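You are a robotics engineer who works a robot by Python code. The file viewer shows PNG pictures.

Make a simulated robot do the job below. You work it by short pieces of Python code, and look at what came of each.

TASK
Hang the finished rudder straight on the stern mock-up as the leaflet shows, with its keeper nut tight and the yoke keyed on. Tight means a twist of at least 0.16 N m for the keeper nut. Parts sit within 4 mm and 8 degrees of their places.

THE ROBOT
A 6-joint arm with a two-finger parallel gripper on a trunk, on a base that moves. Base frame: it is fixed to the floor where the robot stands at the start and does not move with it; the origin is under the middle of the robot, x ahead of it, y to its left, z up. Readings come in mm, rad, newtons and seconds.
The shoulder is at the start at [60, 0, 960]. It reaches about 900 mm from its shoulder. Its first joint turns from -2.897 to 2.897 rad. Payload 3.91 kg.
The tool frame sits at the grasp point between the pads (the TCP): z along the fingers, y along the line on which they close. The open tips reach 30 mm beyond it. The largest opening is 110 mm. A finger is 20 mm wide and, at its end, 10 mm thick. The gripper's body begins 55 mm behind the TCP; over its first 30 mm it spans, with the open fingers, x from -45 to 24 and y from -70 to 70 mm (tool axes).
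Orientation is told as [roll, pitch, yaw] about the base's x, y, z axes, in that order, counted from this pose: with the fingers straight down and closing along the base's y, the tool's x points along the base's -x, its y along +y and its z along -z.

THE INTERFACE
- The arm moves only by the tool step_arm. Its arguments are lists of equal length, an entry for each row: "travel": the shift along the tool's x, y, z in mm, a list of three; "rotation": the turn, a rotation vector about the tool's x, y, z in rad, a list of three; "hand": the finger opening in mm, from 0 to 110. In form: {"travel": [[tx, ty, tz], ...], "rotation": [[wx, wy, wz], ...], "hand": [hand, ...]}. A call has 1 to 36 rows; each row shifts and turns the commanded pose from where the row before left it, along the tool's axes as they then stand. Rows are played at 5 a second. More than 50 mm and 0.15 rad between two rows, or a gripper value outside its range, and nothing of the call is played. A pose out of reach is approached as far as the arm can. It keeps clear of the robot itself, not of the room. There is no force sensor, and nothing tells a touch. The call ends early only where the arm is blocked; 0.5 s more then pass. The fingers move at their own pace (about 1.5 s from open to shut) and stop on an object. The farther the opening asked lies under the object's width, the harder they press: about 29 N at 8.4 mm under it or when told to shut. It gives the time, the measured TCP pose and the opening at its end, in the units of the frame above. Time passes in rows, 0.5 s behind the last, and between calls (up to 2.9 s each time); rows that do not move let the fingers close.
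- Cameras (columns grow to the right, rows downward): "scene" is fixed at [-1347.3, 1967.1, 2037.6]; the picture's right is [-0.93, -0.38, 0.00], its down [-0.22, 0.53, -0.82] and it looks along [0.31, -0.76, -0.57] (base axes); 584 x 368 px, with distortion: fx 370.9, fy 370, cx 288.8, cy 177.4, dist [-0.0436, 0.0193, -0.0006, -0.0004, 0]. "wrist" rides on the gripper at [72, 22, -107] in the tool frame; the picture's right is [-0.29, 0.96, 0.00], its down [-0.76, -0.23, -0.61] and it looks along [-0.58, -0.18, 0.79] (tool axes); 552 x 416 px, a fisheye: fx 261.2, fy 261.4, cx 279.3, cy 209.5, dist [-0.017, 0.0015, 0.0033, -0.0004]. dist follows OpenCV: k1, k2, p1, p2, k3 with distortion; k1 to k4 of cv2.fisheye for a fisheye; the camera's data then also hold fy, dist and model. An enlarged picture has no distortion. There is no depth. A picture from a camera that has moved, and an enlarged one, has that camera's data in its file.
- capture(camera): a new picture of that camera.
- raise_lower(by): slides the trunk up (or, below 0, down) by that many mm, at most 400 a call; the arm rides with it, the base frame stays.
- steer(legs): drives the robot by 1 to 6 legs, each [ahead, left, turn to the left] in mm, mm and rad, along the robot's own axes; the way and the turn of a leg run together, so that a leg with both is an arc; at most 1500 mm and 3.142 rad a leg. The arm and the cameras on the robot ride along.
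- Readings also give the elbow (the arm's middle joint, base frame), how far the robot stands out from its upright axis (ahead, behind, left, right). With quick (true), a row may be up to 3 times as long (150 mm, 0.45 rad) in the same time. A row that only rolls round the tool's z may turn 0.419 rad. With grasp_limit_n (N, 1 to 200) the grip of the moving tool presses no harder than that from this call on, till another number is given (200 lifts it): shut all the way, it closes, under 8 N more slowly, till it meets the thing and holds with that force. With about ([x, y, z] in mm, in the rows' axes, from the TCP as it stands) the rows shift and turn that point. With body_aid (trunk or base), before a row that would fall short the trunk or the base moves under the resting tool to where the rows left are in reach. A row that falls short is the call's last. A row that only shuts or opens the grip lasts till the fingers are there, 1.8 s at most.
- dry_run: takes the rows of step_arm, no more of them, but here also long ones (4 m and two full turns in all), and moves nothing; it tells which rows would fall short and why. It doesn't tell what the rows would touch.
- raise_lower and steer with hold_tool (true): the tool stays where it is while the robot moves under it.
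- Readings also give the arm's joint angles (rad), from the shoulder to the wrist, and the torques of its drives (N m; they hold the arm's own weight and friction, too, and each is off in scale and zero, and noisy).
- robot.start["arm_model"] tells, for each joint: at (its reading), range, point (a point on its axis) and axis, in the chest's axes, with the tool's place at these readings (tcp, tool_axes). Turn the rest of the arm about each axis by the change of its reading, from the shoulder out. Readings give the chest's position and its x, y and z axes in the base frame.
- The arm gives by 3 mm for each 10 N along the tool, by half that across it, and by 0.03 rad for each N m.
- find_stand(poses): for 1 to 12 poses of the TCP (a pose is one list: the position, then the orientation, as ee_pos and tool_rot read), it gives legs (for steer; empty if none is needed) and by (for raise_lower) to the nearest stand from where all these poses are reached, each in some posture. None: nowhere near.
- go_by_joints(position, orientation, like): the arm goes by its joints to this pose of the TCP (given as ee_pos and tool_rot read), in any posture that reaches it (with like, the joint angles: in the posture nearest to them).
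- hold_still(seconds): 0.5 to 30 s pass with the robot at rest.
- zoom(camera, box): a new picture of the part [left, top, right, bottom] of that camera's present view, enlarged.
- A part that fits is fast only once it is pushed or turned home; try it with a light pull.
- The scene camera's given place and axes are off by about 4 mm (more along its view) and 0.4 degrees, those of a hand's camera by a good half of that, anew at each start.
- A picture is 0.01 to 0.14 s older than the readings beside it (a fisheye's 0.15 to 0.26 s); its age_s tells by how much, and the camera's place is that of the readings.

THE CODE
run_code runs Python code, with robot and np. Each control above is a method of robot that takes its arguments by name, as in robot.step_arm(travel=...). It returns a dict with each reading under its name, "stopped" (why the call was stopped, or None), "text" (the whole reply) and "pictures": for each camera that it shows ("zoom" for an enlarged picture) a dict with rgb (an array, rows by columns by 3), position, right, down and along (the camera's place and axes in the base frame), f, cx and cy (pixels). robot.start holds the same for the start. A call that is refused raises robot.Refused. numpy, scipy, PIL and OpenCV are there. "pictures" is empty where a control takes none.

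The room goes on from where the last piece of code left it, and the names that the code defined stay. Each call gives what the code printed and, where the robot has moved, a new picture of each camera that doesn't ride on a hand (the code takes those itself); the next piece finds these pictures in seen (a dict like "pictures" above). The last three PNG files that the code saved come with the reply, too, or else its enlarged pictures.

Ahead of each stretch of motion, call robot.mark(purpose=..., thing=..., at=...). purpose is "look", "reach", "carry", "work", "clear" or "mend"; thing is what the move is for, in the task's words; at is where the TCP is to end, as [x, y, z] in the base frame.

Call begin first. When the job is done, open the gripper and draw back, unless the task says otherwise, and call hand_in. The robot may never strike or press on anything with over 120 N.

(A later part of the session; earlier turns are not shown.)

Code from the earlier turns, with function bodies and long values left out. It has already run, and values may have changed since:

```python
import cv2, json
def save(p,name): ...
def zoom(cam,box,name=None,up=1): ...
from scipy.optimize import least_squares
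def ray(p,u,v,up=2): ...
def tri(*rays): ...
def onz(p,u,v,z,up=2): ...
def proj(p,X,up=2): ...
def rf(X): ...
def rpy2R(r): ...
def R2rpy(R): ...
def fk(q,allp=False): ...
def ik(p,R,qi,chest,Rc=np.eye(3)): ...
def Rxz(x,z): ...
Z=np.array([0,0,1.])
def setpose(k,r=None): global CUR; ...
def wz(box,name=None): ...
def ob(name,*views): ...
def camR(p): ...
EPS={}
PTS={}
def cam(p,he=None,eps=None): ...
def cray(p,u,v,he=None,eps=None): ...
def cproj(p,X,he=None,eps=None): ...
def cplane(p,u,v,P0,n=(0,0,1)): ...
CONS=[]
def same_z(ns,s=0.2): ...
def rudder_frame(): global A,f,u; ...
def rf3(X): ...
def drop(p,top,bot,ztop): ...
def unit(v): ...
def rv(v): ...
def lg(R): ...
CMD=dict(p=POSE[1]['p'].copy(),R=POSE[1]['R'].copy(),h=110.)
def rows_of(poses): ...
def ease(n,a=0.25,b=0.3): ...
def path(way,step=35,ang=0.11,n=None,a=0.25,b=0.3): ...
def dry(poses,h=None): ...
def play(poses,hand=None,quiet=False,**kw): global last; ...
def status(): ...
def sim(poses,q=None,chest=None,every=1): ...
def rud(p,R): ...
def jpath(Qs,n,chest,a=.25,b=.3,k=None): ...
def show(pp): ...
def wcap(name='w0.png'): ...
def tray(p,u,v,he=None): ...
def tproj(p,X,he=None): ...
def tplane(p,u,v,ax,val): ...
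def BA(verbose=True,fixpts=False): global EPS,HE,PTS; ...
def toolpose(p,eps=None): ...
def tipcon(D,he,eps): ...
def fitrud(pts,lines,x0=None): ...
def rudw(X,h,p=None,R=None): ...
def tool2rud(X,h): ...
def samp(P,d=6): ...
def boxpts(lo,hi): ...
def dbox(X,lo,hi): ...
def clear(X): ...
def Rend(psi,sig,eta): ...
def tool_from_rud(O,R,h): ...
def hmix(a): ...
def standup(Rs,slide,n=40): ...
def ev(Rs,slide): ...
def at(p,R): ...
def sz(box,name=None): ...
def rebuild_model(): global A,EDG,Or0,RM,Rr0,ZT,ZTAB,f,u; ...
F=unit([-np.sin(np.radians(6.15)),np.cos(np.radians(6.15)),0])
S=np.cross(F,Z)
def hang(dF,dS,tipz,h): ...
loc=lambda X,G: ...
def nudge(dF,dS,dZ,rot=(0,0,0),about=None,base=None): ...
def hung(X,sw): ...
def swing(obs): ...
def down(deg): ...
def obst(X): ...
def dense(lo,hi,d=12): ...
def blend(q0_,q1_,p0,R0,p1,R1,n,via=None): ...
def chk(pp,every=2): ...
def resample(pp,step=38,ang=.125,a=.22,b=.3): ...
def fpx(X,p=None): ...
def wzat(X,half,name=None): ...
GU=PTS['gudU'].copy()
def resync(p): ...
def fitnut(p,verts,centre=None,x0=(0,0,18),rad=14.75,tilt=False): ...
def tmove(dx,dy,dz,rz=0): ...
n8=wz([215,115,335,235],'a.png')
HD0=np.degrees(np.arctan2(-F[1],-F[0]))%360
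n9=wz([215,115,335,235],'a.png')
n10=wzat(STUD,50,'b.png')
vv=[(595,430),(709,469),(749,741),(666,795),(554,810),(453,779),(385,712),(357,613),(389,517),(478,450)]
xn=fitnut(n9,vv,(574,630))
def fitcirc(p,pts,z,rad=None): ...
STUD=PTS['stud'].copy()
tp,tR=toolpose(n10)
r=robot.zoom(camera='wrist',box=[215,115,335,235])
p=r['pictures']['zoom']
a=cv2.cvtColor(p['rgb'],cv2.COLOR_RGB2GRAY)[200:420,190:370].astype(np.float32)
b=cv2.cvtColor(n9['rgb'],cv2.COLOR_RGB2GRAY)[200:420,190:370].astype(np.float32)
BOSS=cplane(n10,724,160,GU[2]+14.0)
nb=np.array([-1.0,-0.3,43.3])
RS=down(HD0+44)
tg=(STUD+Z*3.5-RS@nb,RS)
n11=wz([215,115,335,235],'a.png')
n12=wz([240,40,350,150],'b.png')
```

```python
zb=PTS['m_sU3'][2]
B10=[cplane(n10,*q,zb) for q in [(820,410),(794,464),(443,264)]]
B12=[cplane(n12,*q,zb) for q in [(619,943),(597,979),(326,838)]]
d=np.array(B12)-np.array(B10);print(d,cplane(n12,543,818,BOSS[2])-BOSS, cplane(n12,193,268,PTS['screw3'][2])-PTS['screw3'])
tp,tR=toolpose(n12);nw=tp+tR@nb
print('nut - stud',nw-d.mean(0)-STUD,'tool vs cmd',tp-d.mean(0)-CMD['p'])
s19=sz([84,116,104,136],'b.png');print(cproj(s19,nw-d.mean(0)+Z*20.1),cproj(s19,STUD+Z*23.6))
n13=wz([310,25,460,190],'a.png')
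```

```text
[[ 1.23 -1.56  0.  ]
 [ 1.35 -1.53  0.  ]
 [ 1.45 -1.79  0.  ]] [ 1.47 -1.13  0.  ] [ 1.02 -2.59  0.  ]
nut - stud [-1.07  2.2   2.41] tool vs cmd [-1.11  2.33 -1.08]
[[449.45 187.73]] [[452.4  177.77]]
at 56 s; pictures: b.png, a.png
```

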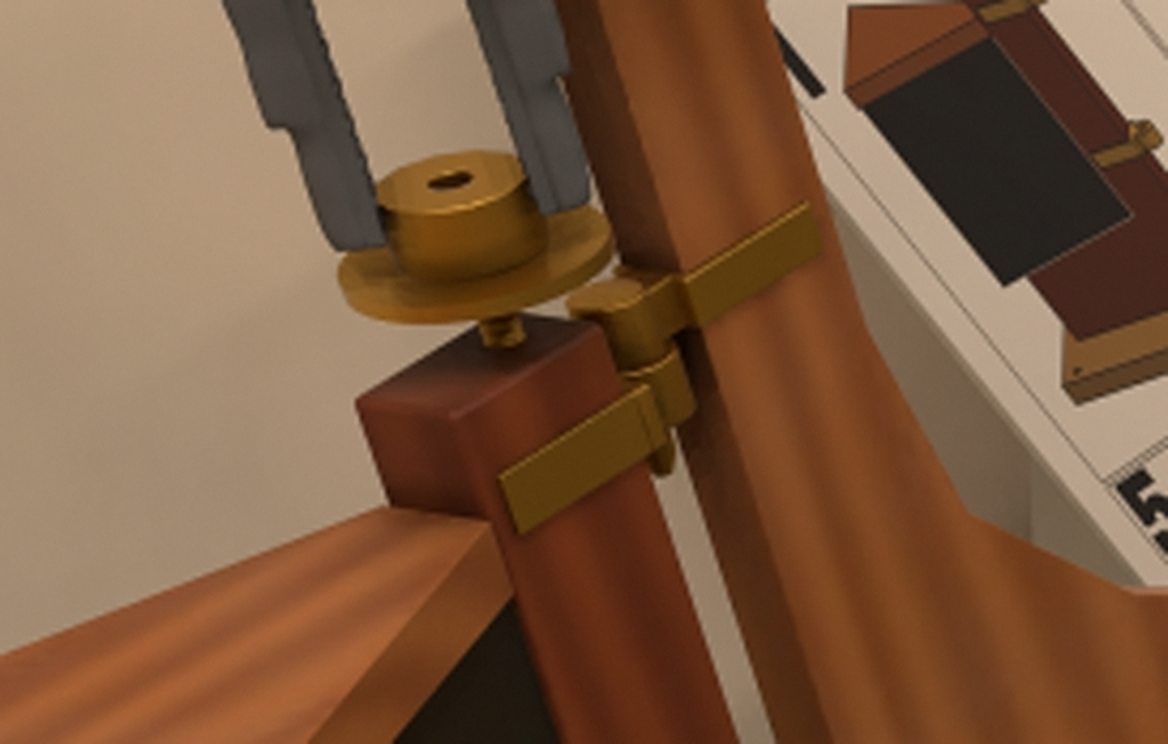

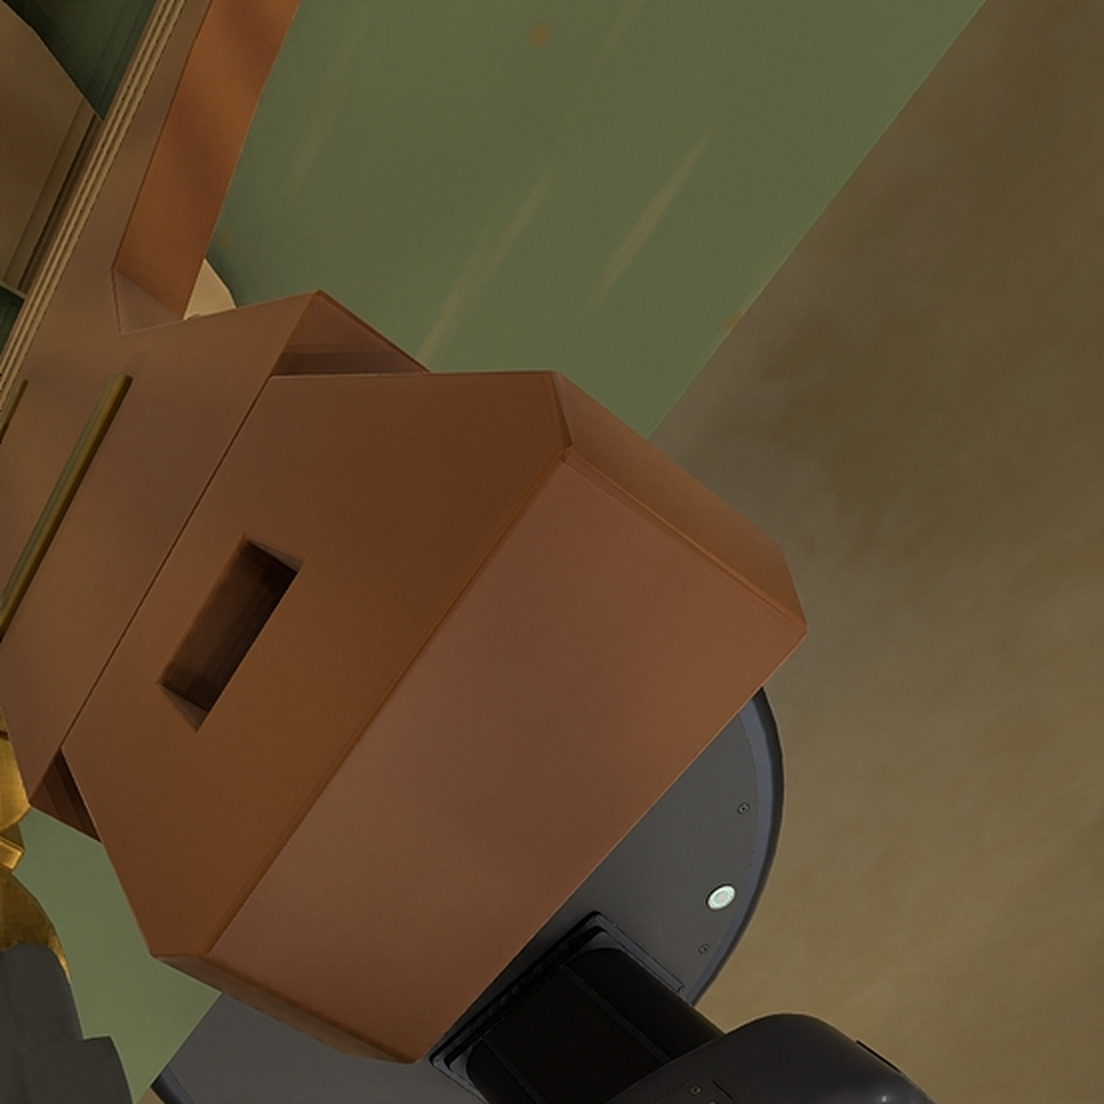

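```python
p1=CMD['p']+[1.0,-1.9,-0.5]
pp=[(p1,CMD['R']),(p1-Z*1.5,CMD['R']),(p1-Z*3.5,CMD['R']),(p1-Z*5.5,CMD['R']),(p1-Z*7.5,CMD['R'])]
play(pp,0)
setpose(21)
n14=wz([215,115,335,235],'a.png')
n15=wz([240,40,350,150],'c.png')
s20=sz([84,116,104,136],'b.png')
```

```text
t 57.2 stopped None pos [ 615.3  498.1 1052.4] err [-0.58  0.14  3.95] rot err mrad [-2.94 -6.66  2.93] grip 27.9
   q [ 0.02  0.61  0.    0.92 -0.    1.6  -2.47] tau [  0.72 -14.44  -0.05  -5.3    0.14   0.05   0.01] chest [32.2, 508.9, 960.8]
at 57 s; pictures: scene, a.png, c.png, b.png
```

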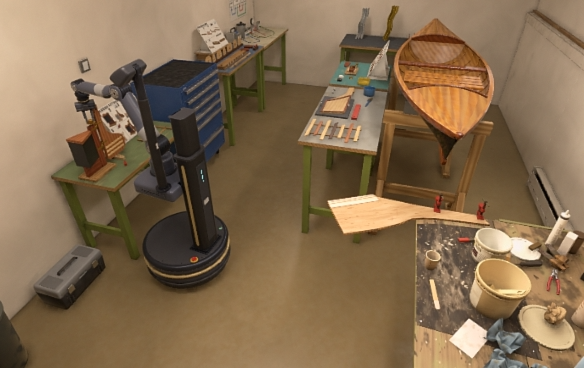

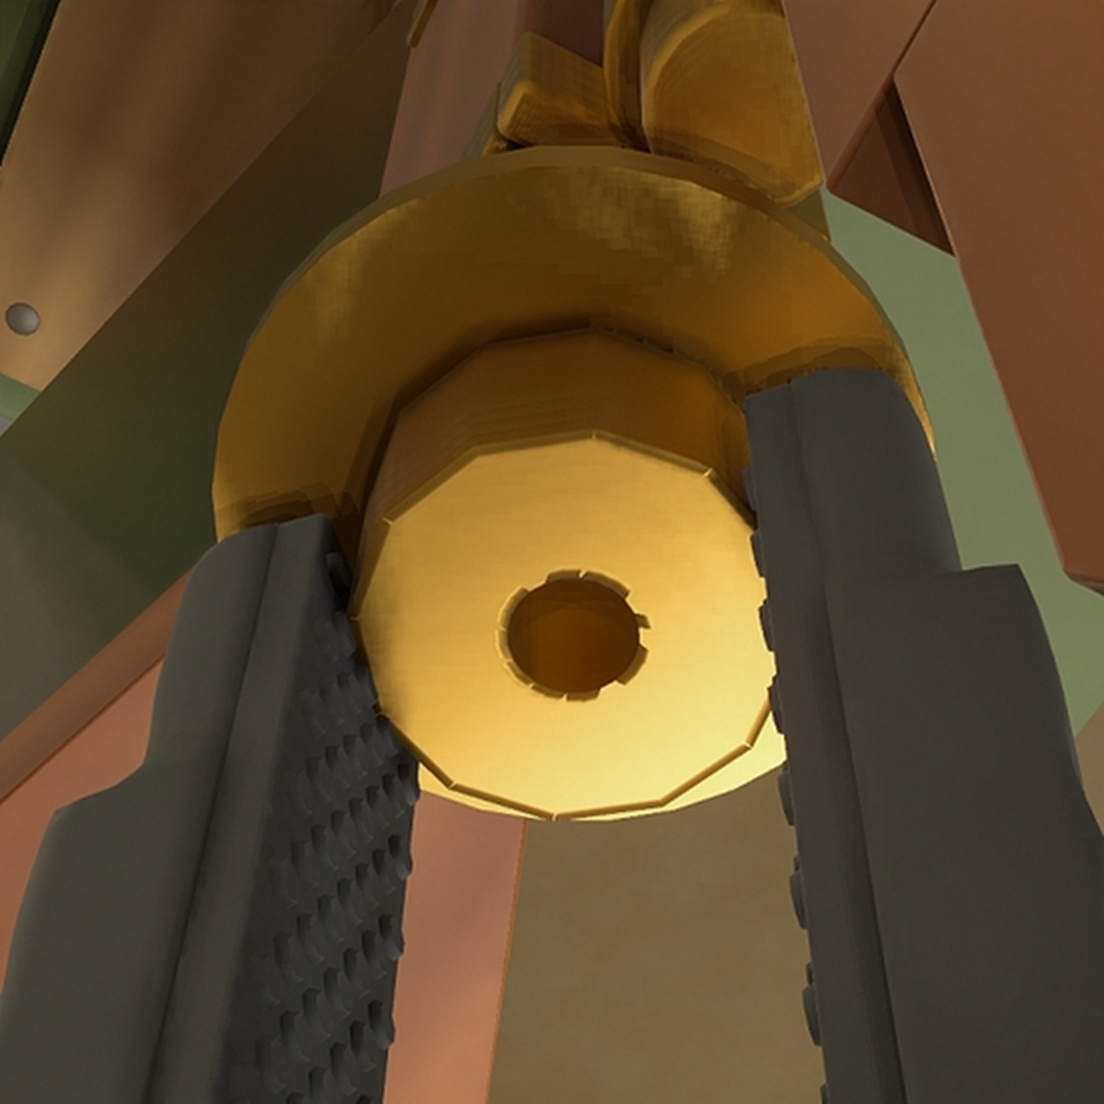

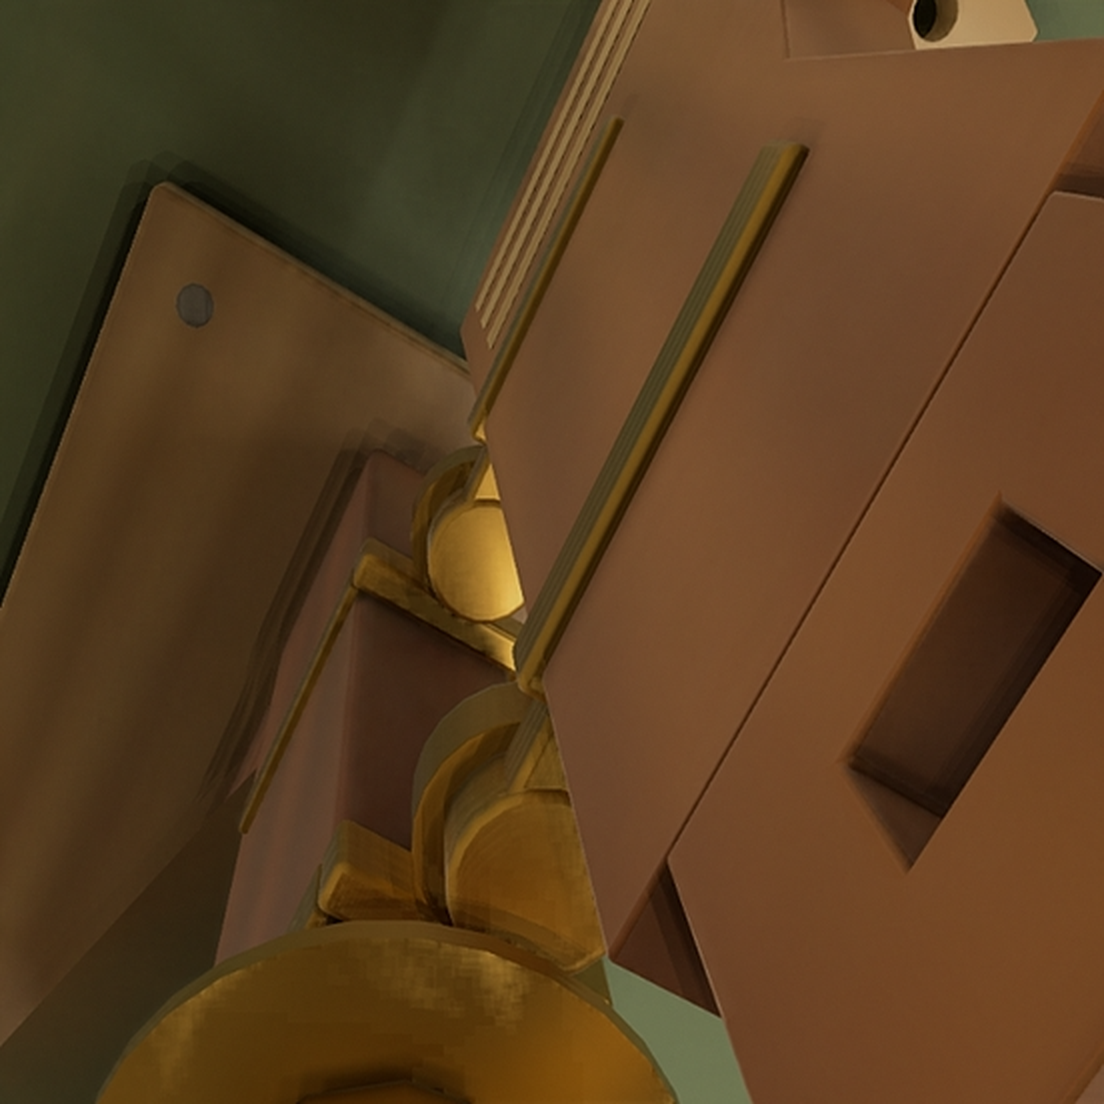

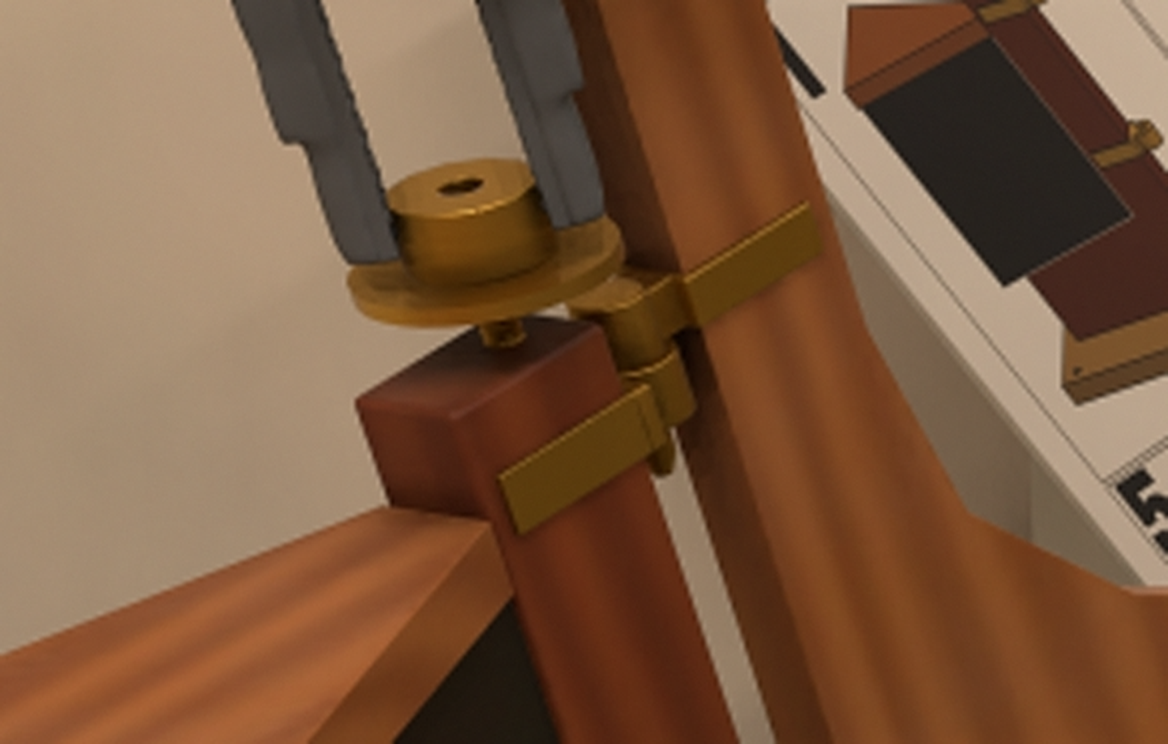

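```python
ob('b1',(n10,820,410),(n12,619,943));ob('b2',(n10,794,464),(n12,597,979));ob('b3',(n10,443,264),(n12,326,838),(n15,319,903))
ob('screw3',(n12,193,268),(n15,195,305));ob('screw4',(n11,19,287),(n14,23,319))
ob('t_h1',(n12,862,630),(n15,838,760));ob('t_h2',(n12,939,721),(n15,909,871));ob('t_h3',(n12,1028,351),(n15,1000,494));ob('t_sh',(n12,630,858),(n15,607,957));ob('t_sh2',(n12,688,750),(n15,668,858))
ob('b4',(n10,497,147),(n12,354,542),(n15,353,586))
PTS['screw4']=PTS['screw3']+F*180
for n,p,a,b,z in [('b1',n10,820,410,zb),('b2',n10,794,464,zb),('b3',n10,443,264,zb),('b4',n10,497,147,zb-140),('t_h1',n12,862,630,1073),('t_h2',n12,939,721,1087),('t_h3',n12,1028,351,1073),('t_sh',n12,630,858,1055.5),('t_sh2',n12,688,750,1055.5)]: PTS[n]=cplane(p,a,b,z)
zc_=lambda D:D['gudU'][2]
CONS.append(lambda D,he,eps:np.array([D['b1'][2]-zc_(D)+.4,D['b2'][2]-zc_(D)+.4,D['b3'][2]-zc_(D)+.4,D['b4'][2]-zc_(D)+140.2,D['screw4'][2]-D['screw3'][2],D['t_h1'][2]-zc_(D)-92.5,D['t_h3'][2]-zc_(D)-92.5,D['t_h2'][2]-zc_(D)-106.4,D['t_sh'][2]-zc_(D)-74.8,D['t_sh2'][2]-zc_(D)-74.8])/0.4)
BA()
STUD=PTS['stud'].copy()
xn=fitnut(n14,[(595,433),(709,473),(750,748),(666,804),(555,819),(452,786),(383,717),(355,619),(387,520),(477,453)],(574,635))
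print('flange',fitcirc(n14,[(575,166),(213,470),(235,372),(932,442),(420,790),(560,821),(620,819),(783,757)],xn[2]+16.4))
for p,nt in((n12,np.array([-1,-.3,23.2])),(n15,xn[:3])):
    tp,tR=toolpose(p);print(tp,'nut bottom - stud',tp+tR@(nt+[0,0,20.1])-STUD,'tilt',lg(tR@RS.T)*1000,'scene',cproj(s20,tp+tR@nt))
print(cproj(s20,STUD+Z*20.1))
```

```text
HE tool [1.78 1.65 0.93] [-0.38  1.18 -2.08] sd [0.26 0.24 0.36] [0.63 0.79 0.98] rms 1.1187529011601551
 eps 0 [0.3  1.09 0.27] [-1.12 -0.57  0.47]
 eps 1 [-0.91 -0.9   0.04] [ 1.03  0.43 -2.05]
 eps 10 [-0.35  0.14  0.55] [ 1.67  1.04 -0.65]
 eps 11 [-0.55 -1.89 -0.36] [-0.59  1.08  0.68]
 eps 14 [-0.36 -0.3   0.82] [ 0.47  0.37 -0.08]
 eps 15 [-0.89  0.25  0.68] [ 0.26 -1.21  0.1 ]
 eps 19 [-0.35 -0.56  0.7 ] [-1.17  1.45  0.02]
 eps 2 [ 0.33 -0.2  -0.88] [0.15 0.67 0.2 ]
 eps 20 [-0.91  1.26  0.14] [ 0.83  0.29 -0.16]
 eps 21 [-0.57 -0.5   1.5 ] [ 0.35 -1.35  1.05]
 eps 3 [-1.29 -0.72  1.15] [-0.79  0.57 -0.05]
 eps 7 [-1.19 -0.33 -0.92] [-0.71  0.56  0.44]
 eps 8 [-1.16  2.74 -1.46] [-0.76  0.87  1.05]
 eps 9 [ 0.24 -2.34 -0.33] [-0.52  0.16  0.11]
 eps S [-3.76  1.95  4.44] [-5.16 -0.78  4.82]
  big gudL 7 [-3.67  5.43]
nut top centre [-0.46  0.09 21.49] vertex angle 22.26507923725916 [] rms 0.13759864816245784
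flange (array([-1.  , -0.38, 26.12]), np.float64(0.18391038609524457))
[ 614.2   501.82 1055.51] nut bottom - stud [-0.84  2.    2.87] tilt [-2.26 -0.67  2.44] scene [[448.59 185.26]]
[ 615.85  497.58 1052.09] nut bottom - stud [ 1.18 -2.92  1.16] tilt [-3.18 -5.97  2.01] scene [[462.99 181.71]]
[[457.6  193.24]]
at 57 s; pictures: none, as the robot has not moved
```

```python
robot.mark(purpose='mend',thing='keeper nut',at=(STUD+Z*43).round(1).tolist())
p1=CMD['p']+Z*5;p2=p1+[-1.0,2.4,0]
play([(p1,CMD['R']),(p2,CMD['R']),(p2,CMD['R']),(p2,CMD['R'])],0)
setpose(22)
n16=wz([215,115,335,235],'a.png')
n17=wz([240,40,350,150],'c.png')
s21=sz([84,116,104,136],'b.png')
```

```text
t 58.1 stopped None pos [ 615.2  499.5 1052.8] err [ 0.32 -0.86 -0.65] rot err mrad [-2.05 -0.9   2.92] grip 27.9
   q [ 0.01  0.61  0.    0.92 -0.    1.61 -2.46] tau [  0.88 -18.1    0.02  -8.09   0.03   0.04   0.  ] chest [32.5, 509.0, 960.7]
at 58 s; pictures: scene, a.png, c.png, b.png
```

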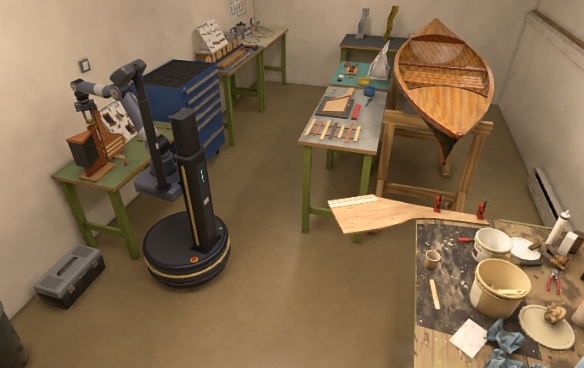

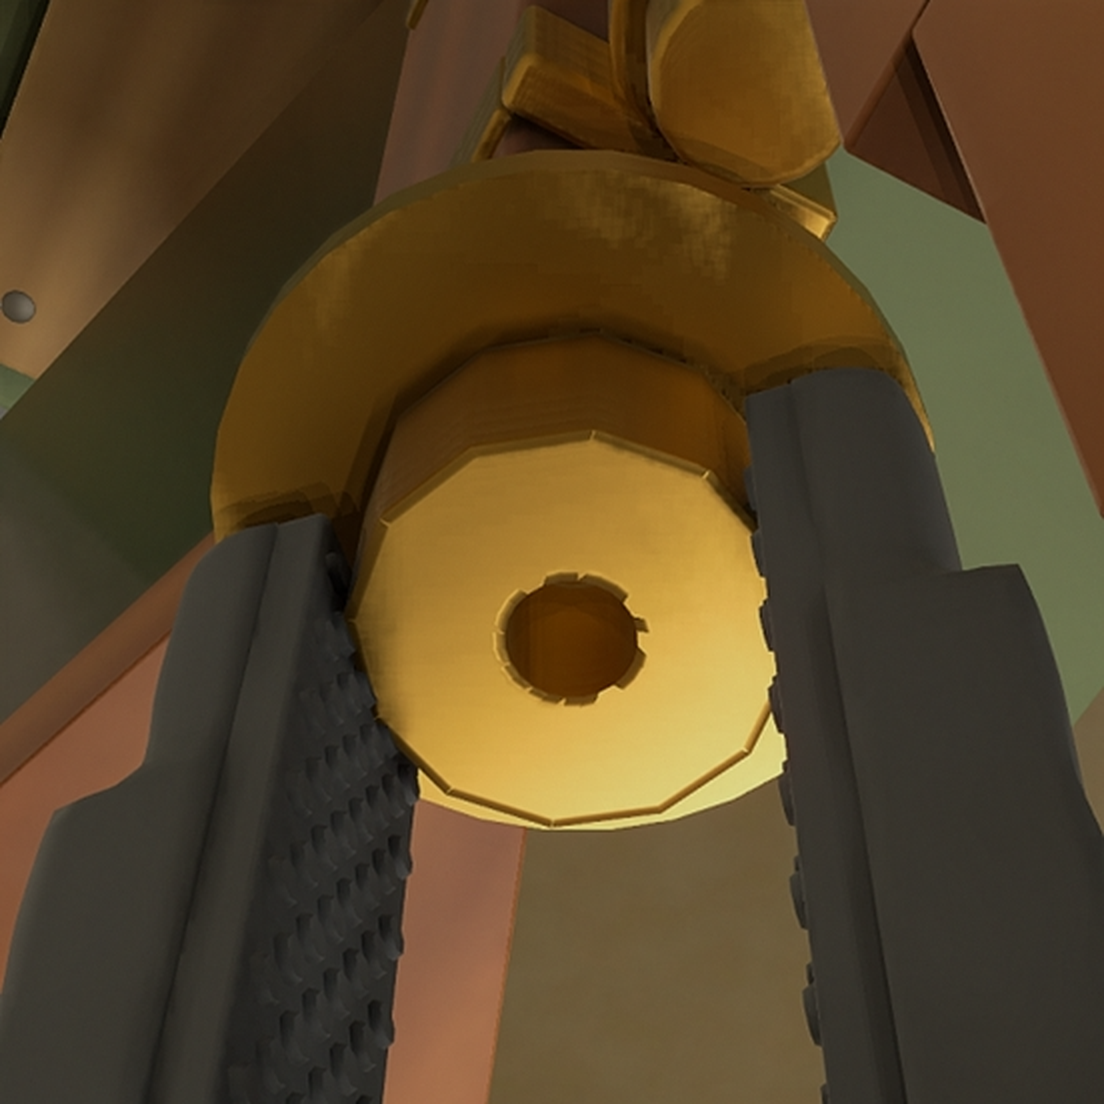

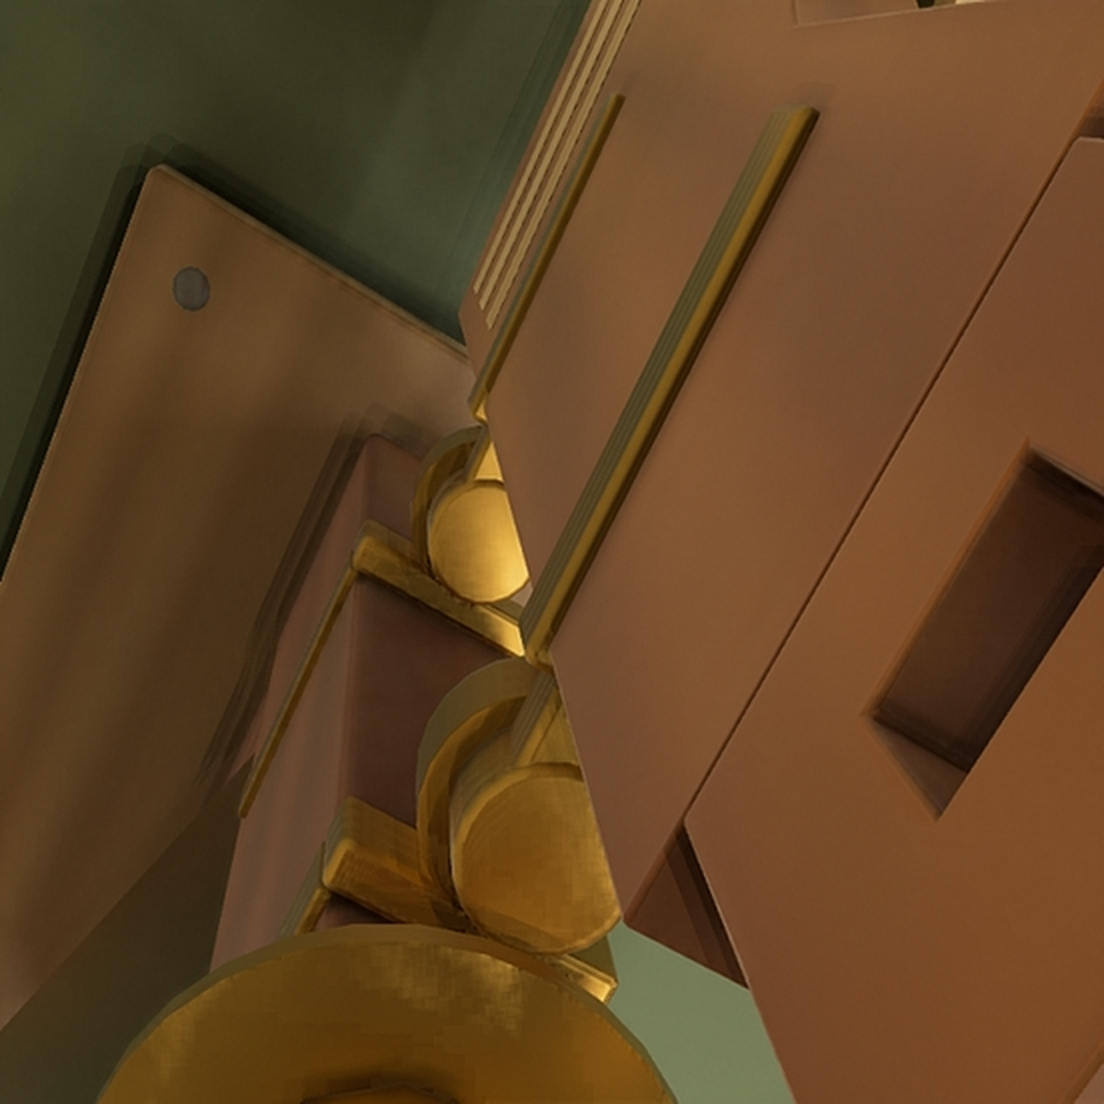

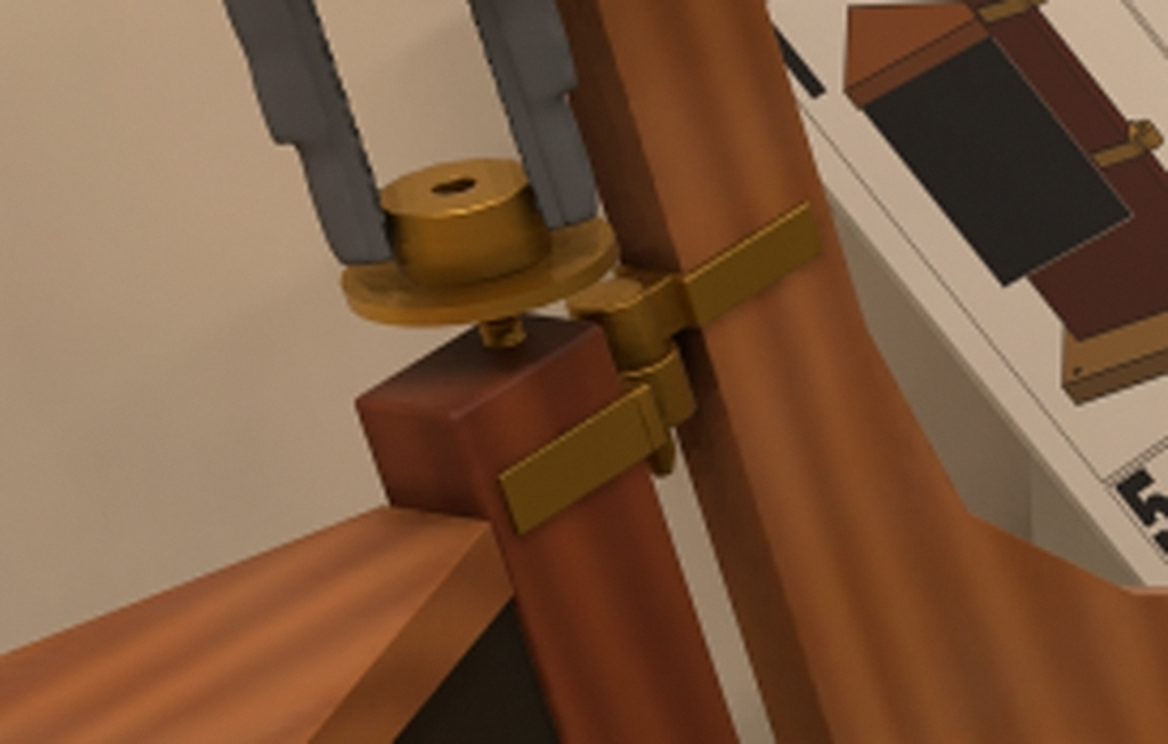

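```python
def pnp(obs,sigp=1.5,sigr=0.002):
    k=obs[0][1]['pose']
    def res(e):
        eps={k:e};return np.r_[np.concatenate([(cproj(p,PTS[n] if isinstance(n,str) else n,None,eps)[0]-[a,b])/1.5 for n,p,a,b in obs]),e[:3]/sigp,e[3:]/sigr]
    s=least_squares(res,np.zeros(6),x_scale=[1,1,1,.002,.002,.002],loss='soft_l1',f_scale=2);EPS[k]=s.x;print('pnp eps',s.x[:3],s.x[3:]*1000,'res',(s.fun[:-6]*1.5).round(1));return toolpose(obs[0][1])
tp,tR=pnp([('b1',n17,617,987),('b3',n17,323,880),('b4',n17,351,567),('screw3',n17,191,289),('screw4',n16,18,307),('t_h1',n17,863,714),('t_h2',n17,938,819),('t_h3',n17,1028,437),('t_sh',n17,625,921),('t_sh2',n17,685,822)])
vv=[(593,434),(707,474),(748,752),(663,809),(552,825),(449,791),(379,721),(352,622),(384,522),(475,454)]
xn=fitnut(n16,vv,(572,640));xt=fitnut(n16,vv,(572,640),tilt=True)
fl=fitcirc(n16,[(575,170),(211,480),(232,377),(932,445),(420,800),(560,830),(620,829),(783,768)],xn[2]+16.4);print(fl)
print('nut bottom - stud',tp+tR@np.r_[fl[0][:2],xn[2]+20.1]-STUD,'top',tp+tR@xn[:3]-STUD,'cmd',tp-CMD['p'])
```

```text
pnp eps [ 0.22 -0.14  0.59] [ 0.13  0.12 -0.75] res [ 0.1 -3.5 -0.3  0.5  0.6  1.2  0.6 -0.2 -0.6  0.2 -1.6 -0.7  1.  -0.2  1.   1.1 -0.8  3.1 -0.3 -2.1]
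nut top centre [ 0.07  0.1  20.21] vertex angle 22.37847582854889 [] rms 0.15786817940447168
nut top centre [-1.12 -0.33 22.36] vertex angle 22.187282799575858 [ 0.46 -2.71] rms 0.08421726374949956
(array([-0.95, -0.37, 26.17]), np.float64(0.21531479506945625))
nut bottom - stud [ 0.4  -0.29  2.43] top [ 0.84 -1.24 22.54] cmd [ 0.43 -0.81 -1.37]
at 58 s; pictures: none, as the robot has not moved
```

```python
robot.mark(purpose='carry',thing='keeper nut',at=(CMD['p']-Z*6).round(1).tolist())
p1=CMD['p']+[0.1,-0.1,0]
play([(p1-Z*d,CMD['R']) for d in (1.5,3,4.5,6,6)],0)
setpose(23)
n18=wz([215,115,335,235],'a.png')
s22=sz([84,116,104,136],'b.png')
```

```text
t 59.2 stopped None pos [ 613.7  498.5 1045.9] err [-1.28 -1.76 -1.55] rot err mrad [-2.05 -0.9   2.92] grip 27.9
   q [ 0.01  0.61  0.    0.93 -0.    1.59 -2.46] tau [  0.94 -17.82  -0.04  -8.06   0.03  -0.04   0.01] chest [32.5, 509.0, 960.7]
at 59 s; pictures: scene, a.png, b.png
```

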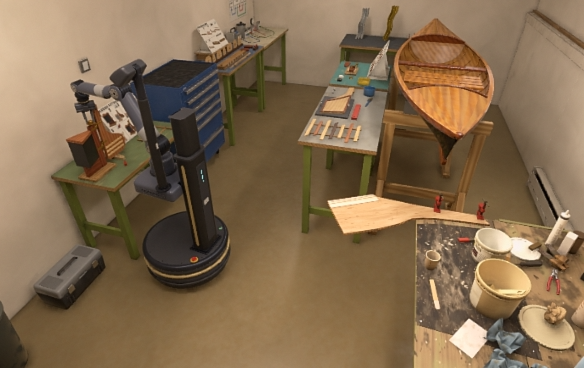

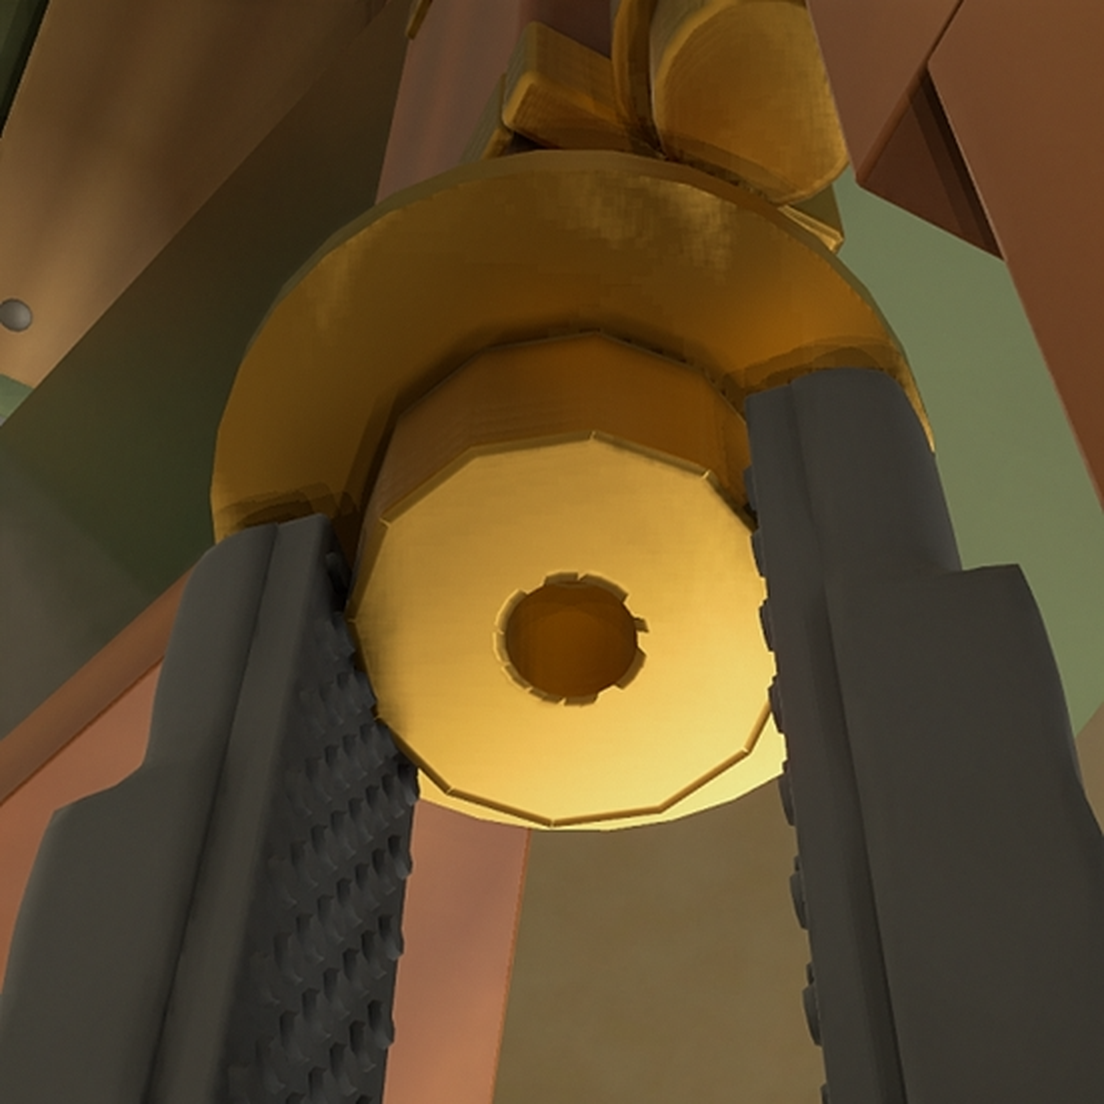

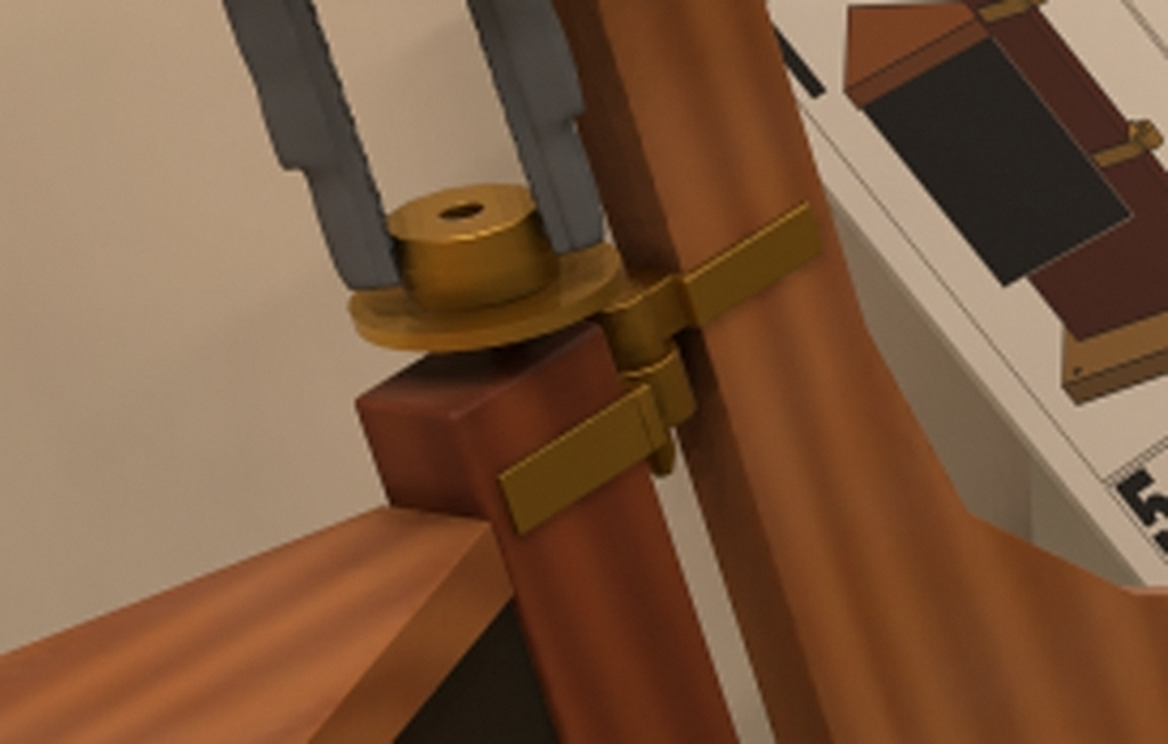

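```python
p1=CMD['p'].copy()
play([(p1-Z*d,CMD['R']) for d in (1.5,3,4.5,5.5,5.5)],0)
setpose(24)
n19=wz([215,115,335,235],'a.png')
n20=wz([240,40,350,150],'c.png')
s23=sz([84,116,104,136],'b.png')
```

```text
t 60.3 stopped None pos [ 614.2  499.8 1043.3] err [-0.78 -0.46  1.35] rot err mrad [-1.15 -2.95  2.92] grip 27.9
   q [ 0.01  0.61  0.    0.95 -0.    1.58 -2.46] tau [  0.74 -16.63  -0.08  -7.41   0.09   0.11  -0.01] chest [32.3, 509.0, 960.8]
at 60 s; pictures: scene, a.png, c.png, b.png
```

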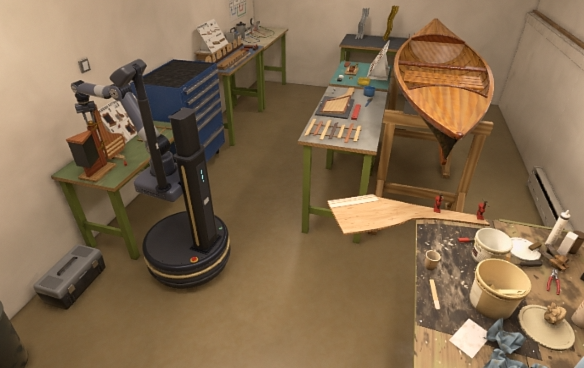

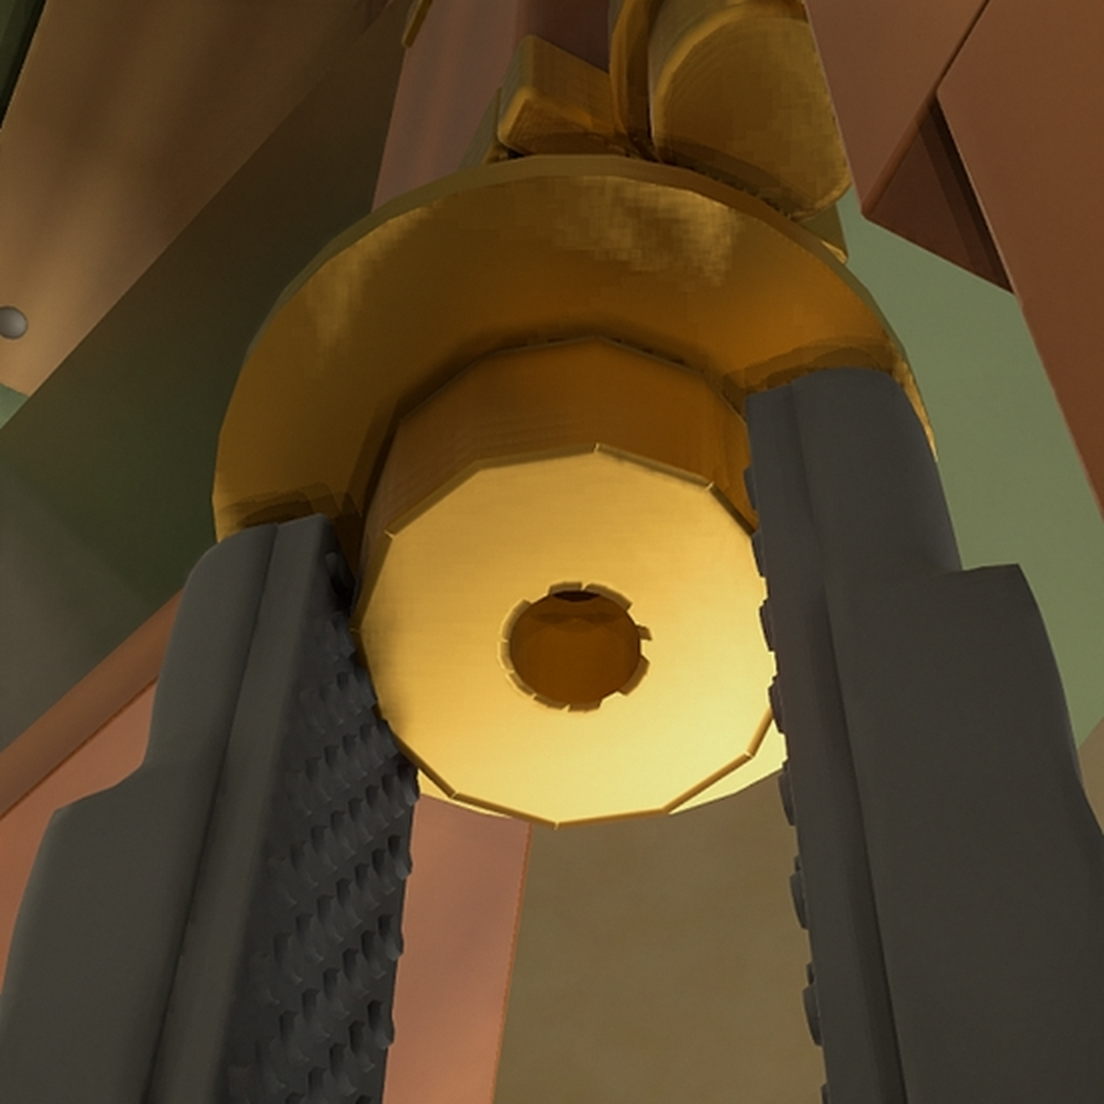

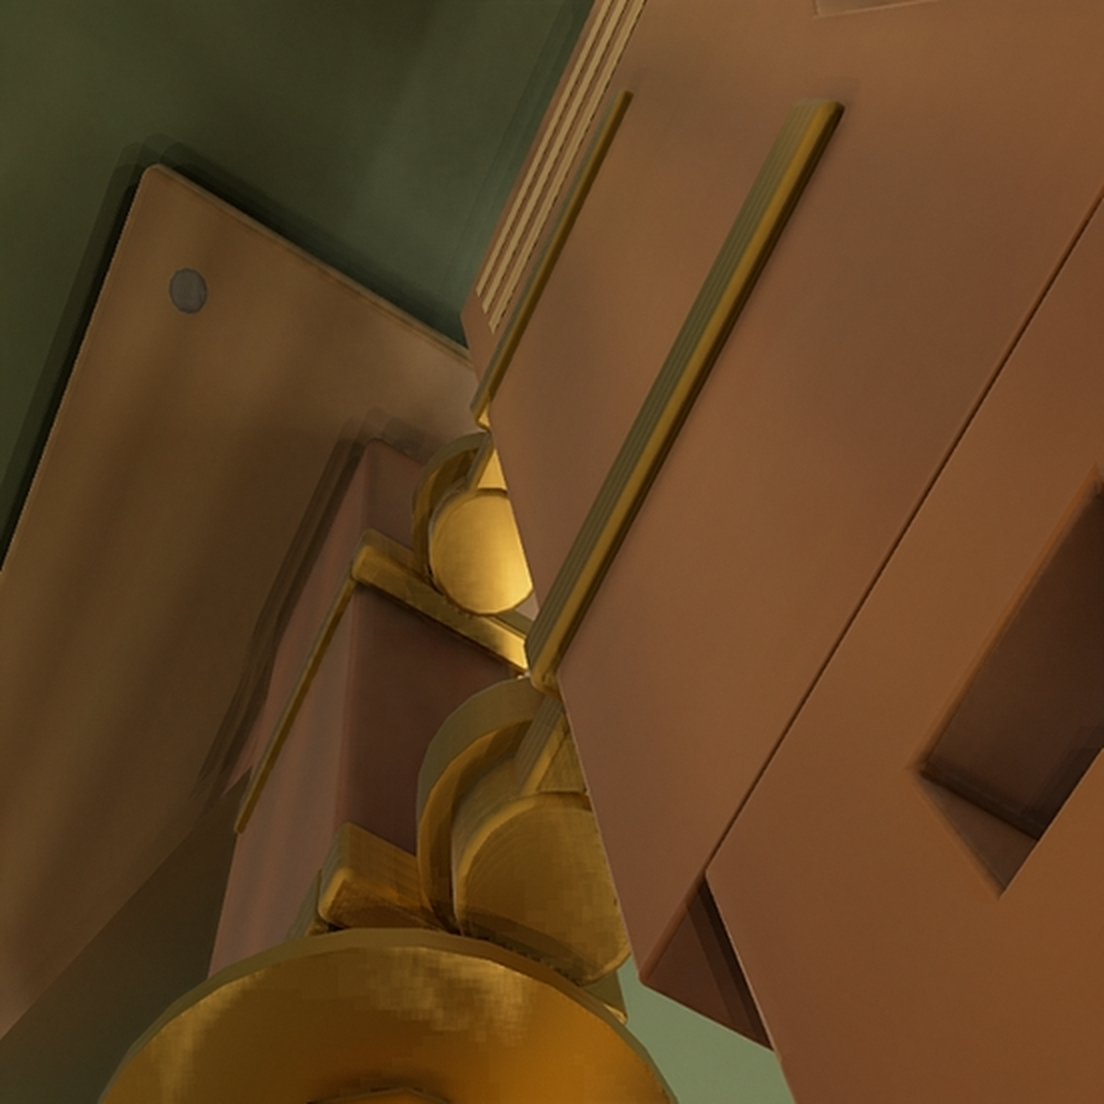

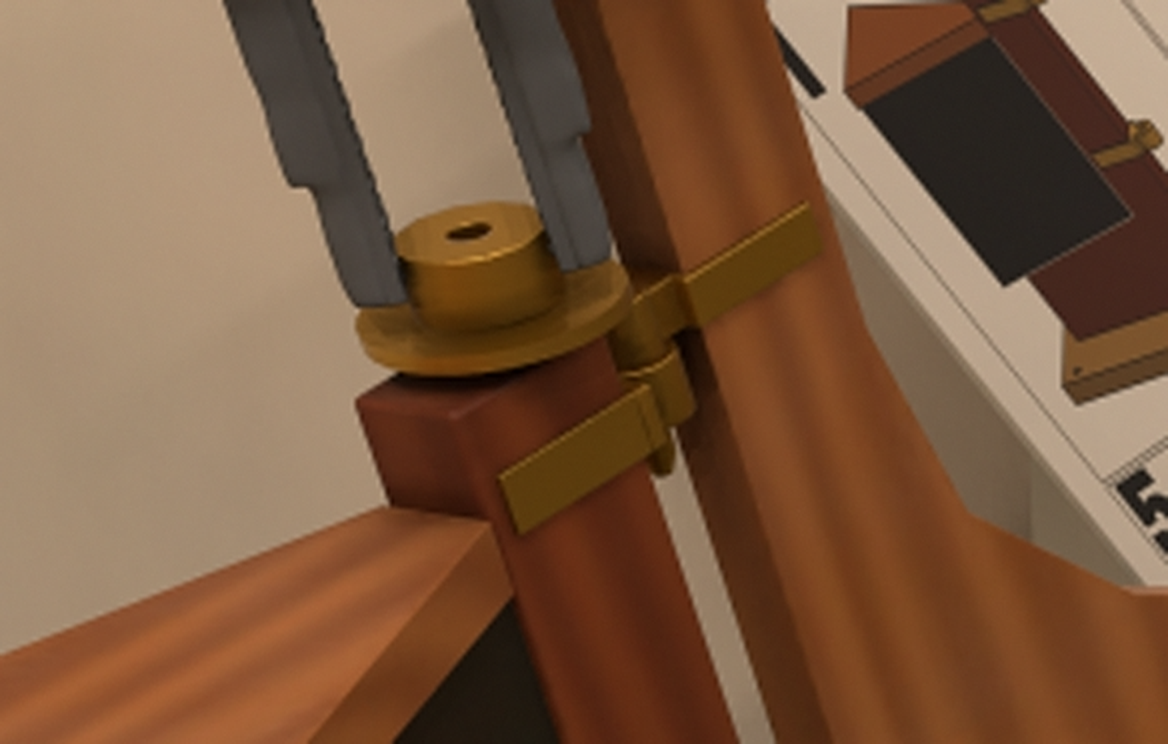

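```python
tp,tR=pnp([('b3',n20,321,914),('b4',n20,351,578),('screw3',n20,188,291),('screw4',n19,10,323),('t_h1',n20,912,768),('t_h2',n20,1001,897),('t_sh',n20,641,982),('t_sh2',n20,707,877)])
vv=[(597,447),(711,484),(752,756),(668,811),(557,826),(453,796),(384,722),(355,630),(388,533),(478,465)]
xn=fitnut(n19,vv,(576,650));xt=fitnut(n19,vv,(576,650),tilt=True)
PTOP=np.mean([PTS[n][2] for n in('m_top1','m_top2','m_top3')])+0.3
print('nut top',tp+tR@xn[:3],'stud',STUD,'post top',PTOP,'gap',(tp+tR@xn[:3])[2]-20.1-PTOP,tp-CMD['p'])
# tenon corners from picture n13 (pose 20)
zt=GU[2]+74.8+52
TC=np.array([cplane(n13,*q,zt) for q in [(207,957),(418,1062),(805,629),(567,451)]]);print((TC-STUD)@np.c_[F,S,Z])
TF=np.array([cplane(n13,*q,zt-6) for q in [(152,955),(555,371)]]);print((TF-STUD)@np.c_[F,S,Z])
for th in (40,44,46,48,50):
    print(th,[((np.array([STUD+F*-49.3+S*s_ for s_ in (-6.5,8.5)])-STUD)@down(HD0+sg*th))[:,0].min().round(1) for sg in (1,-1)])
```

```text
pnp eps [ 2.13 -0.81 -0.08] [ 0.4  -0.34 -0.39] res [-1.1 -1.8  0.2  0.9  0.5  0.1 -0.1  0.3 -4.   1.2  1.9  0.3  0.6  1.1  0.5 -4.4]
nut top centre [-1.43 -0.13 21.84] vertex angle 22.199490771708312 [] rms 0.10770002064342549
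nut top centre [-1.48 -0.15 21.91] vertex angle 22.017577108866682 [-0.67 -0.28] rms 0.10043992922685416
nut top [ 614.21  500.77 1020.98] stud [ 614.5   500.59 1009.34] post top 994.964835099044 gap 5.910335539418156 [ 0.19 -0.43  0.87]
[[-52.39   7.26  97.11]
 [-52.69  -8.14  97.11]
 [-78.62  -7.41  97.11]
 [-78.41   7.88  97.11]]
[[-49.26   7.46  91.11]
 [-81.47   7.9   91.11]]
40 [np.float64(33.6), np.float64(32.3)]
44 [np.float64(30.9), np.float64(29.6)]
46 [np.float64(29.6), np.float64(28.1)]
48 [np.float64(28.2), np.float64(26.7)]
50 [np.float64(26.7), np.float64(25.2)]
at 60 s; pictures: none, as the robot has not moved
```

```python
robot.mark(purpose='work',thing='keeper nut',at=(CMD['p']-Z).round(1).tolist())
ax=CMD['p']+CMD['R']@np.array([-1.4,-0.15,0]);AXC=ax.copy();print(AXC)
pp=[]
for s in ease(13,.15,.2):
    dR=rv(-Z*np.radians(88)*s);pp.append((ax+dR@(CMD['p']-ax)-Z*1.0*s,dR@CMD['R']))
play(pp+[pp[-1]],0)
setpose(25)
w=wcap()
n21=wz([215,115,335,235],'a.png')
s24=sz([84,116,104,136],'b.png')
```

```text
[ 614.    501.27 1041.95]
t 63.2 stopped None pos [ 612.2  500.1 1041.5] err [-0.82 -0.15  0.55] rot err mrad [ 7.29 -6.92  2.81] grip 28.0
   q [ 0.02  0.61  0.    0.96  0.01  1.57 -0.93] tau [  1.71 -16.83  -0.16  -5.62  -0.16   1.08   0.07] chest [32.8, 509.0, 960.7]
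at 63 s; pictures: scene, w0.png, a.png, b.png
```

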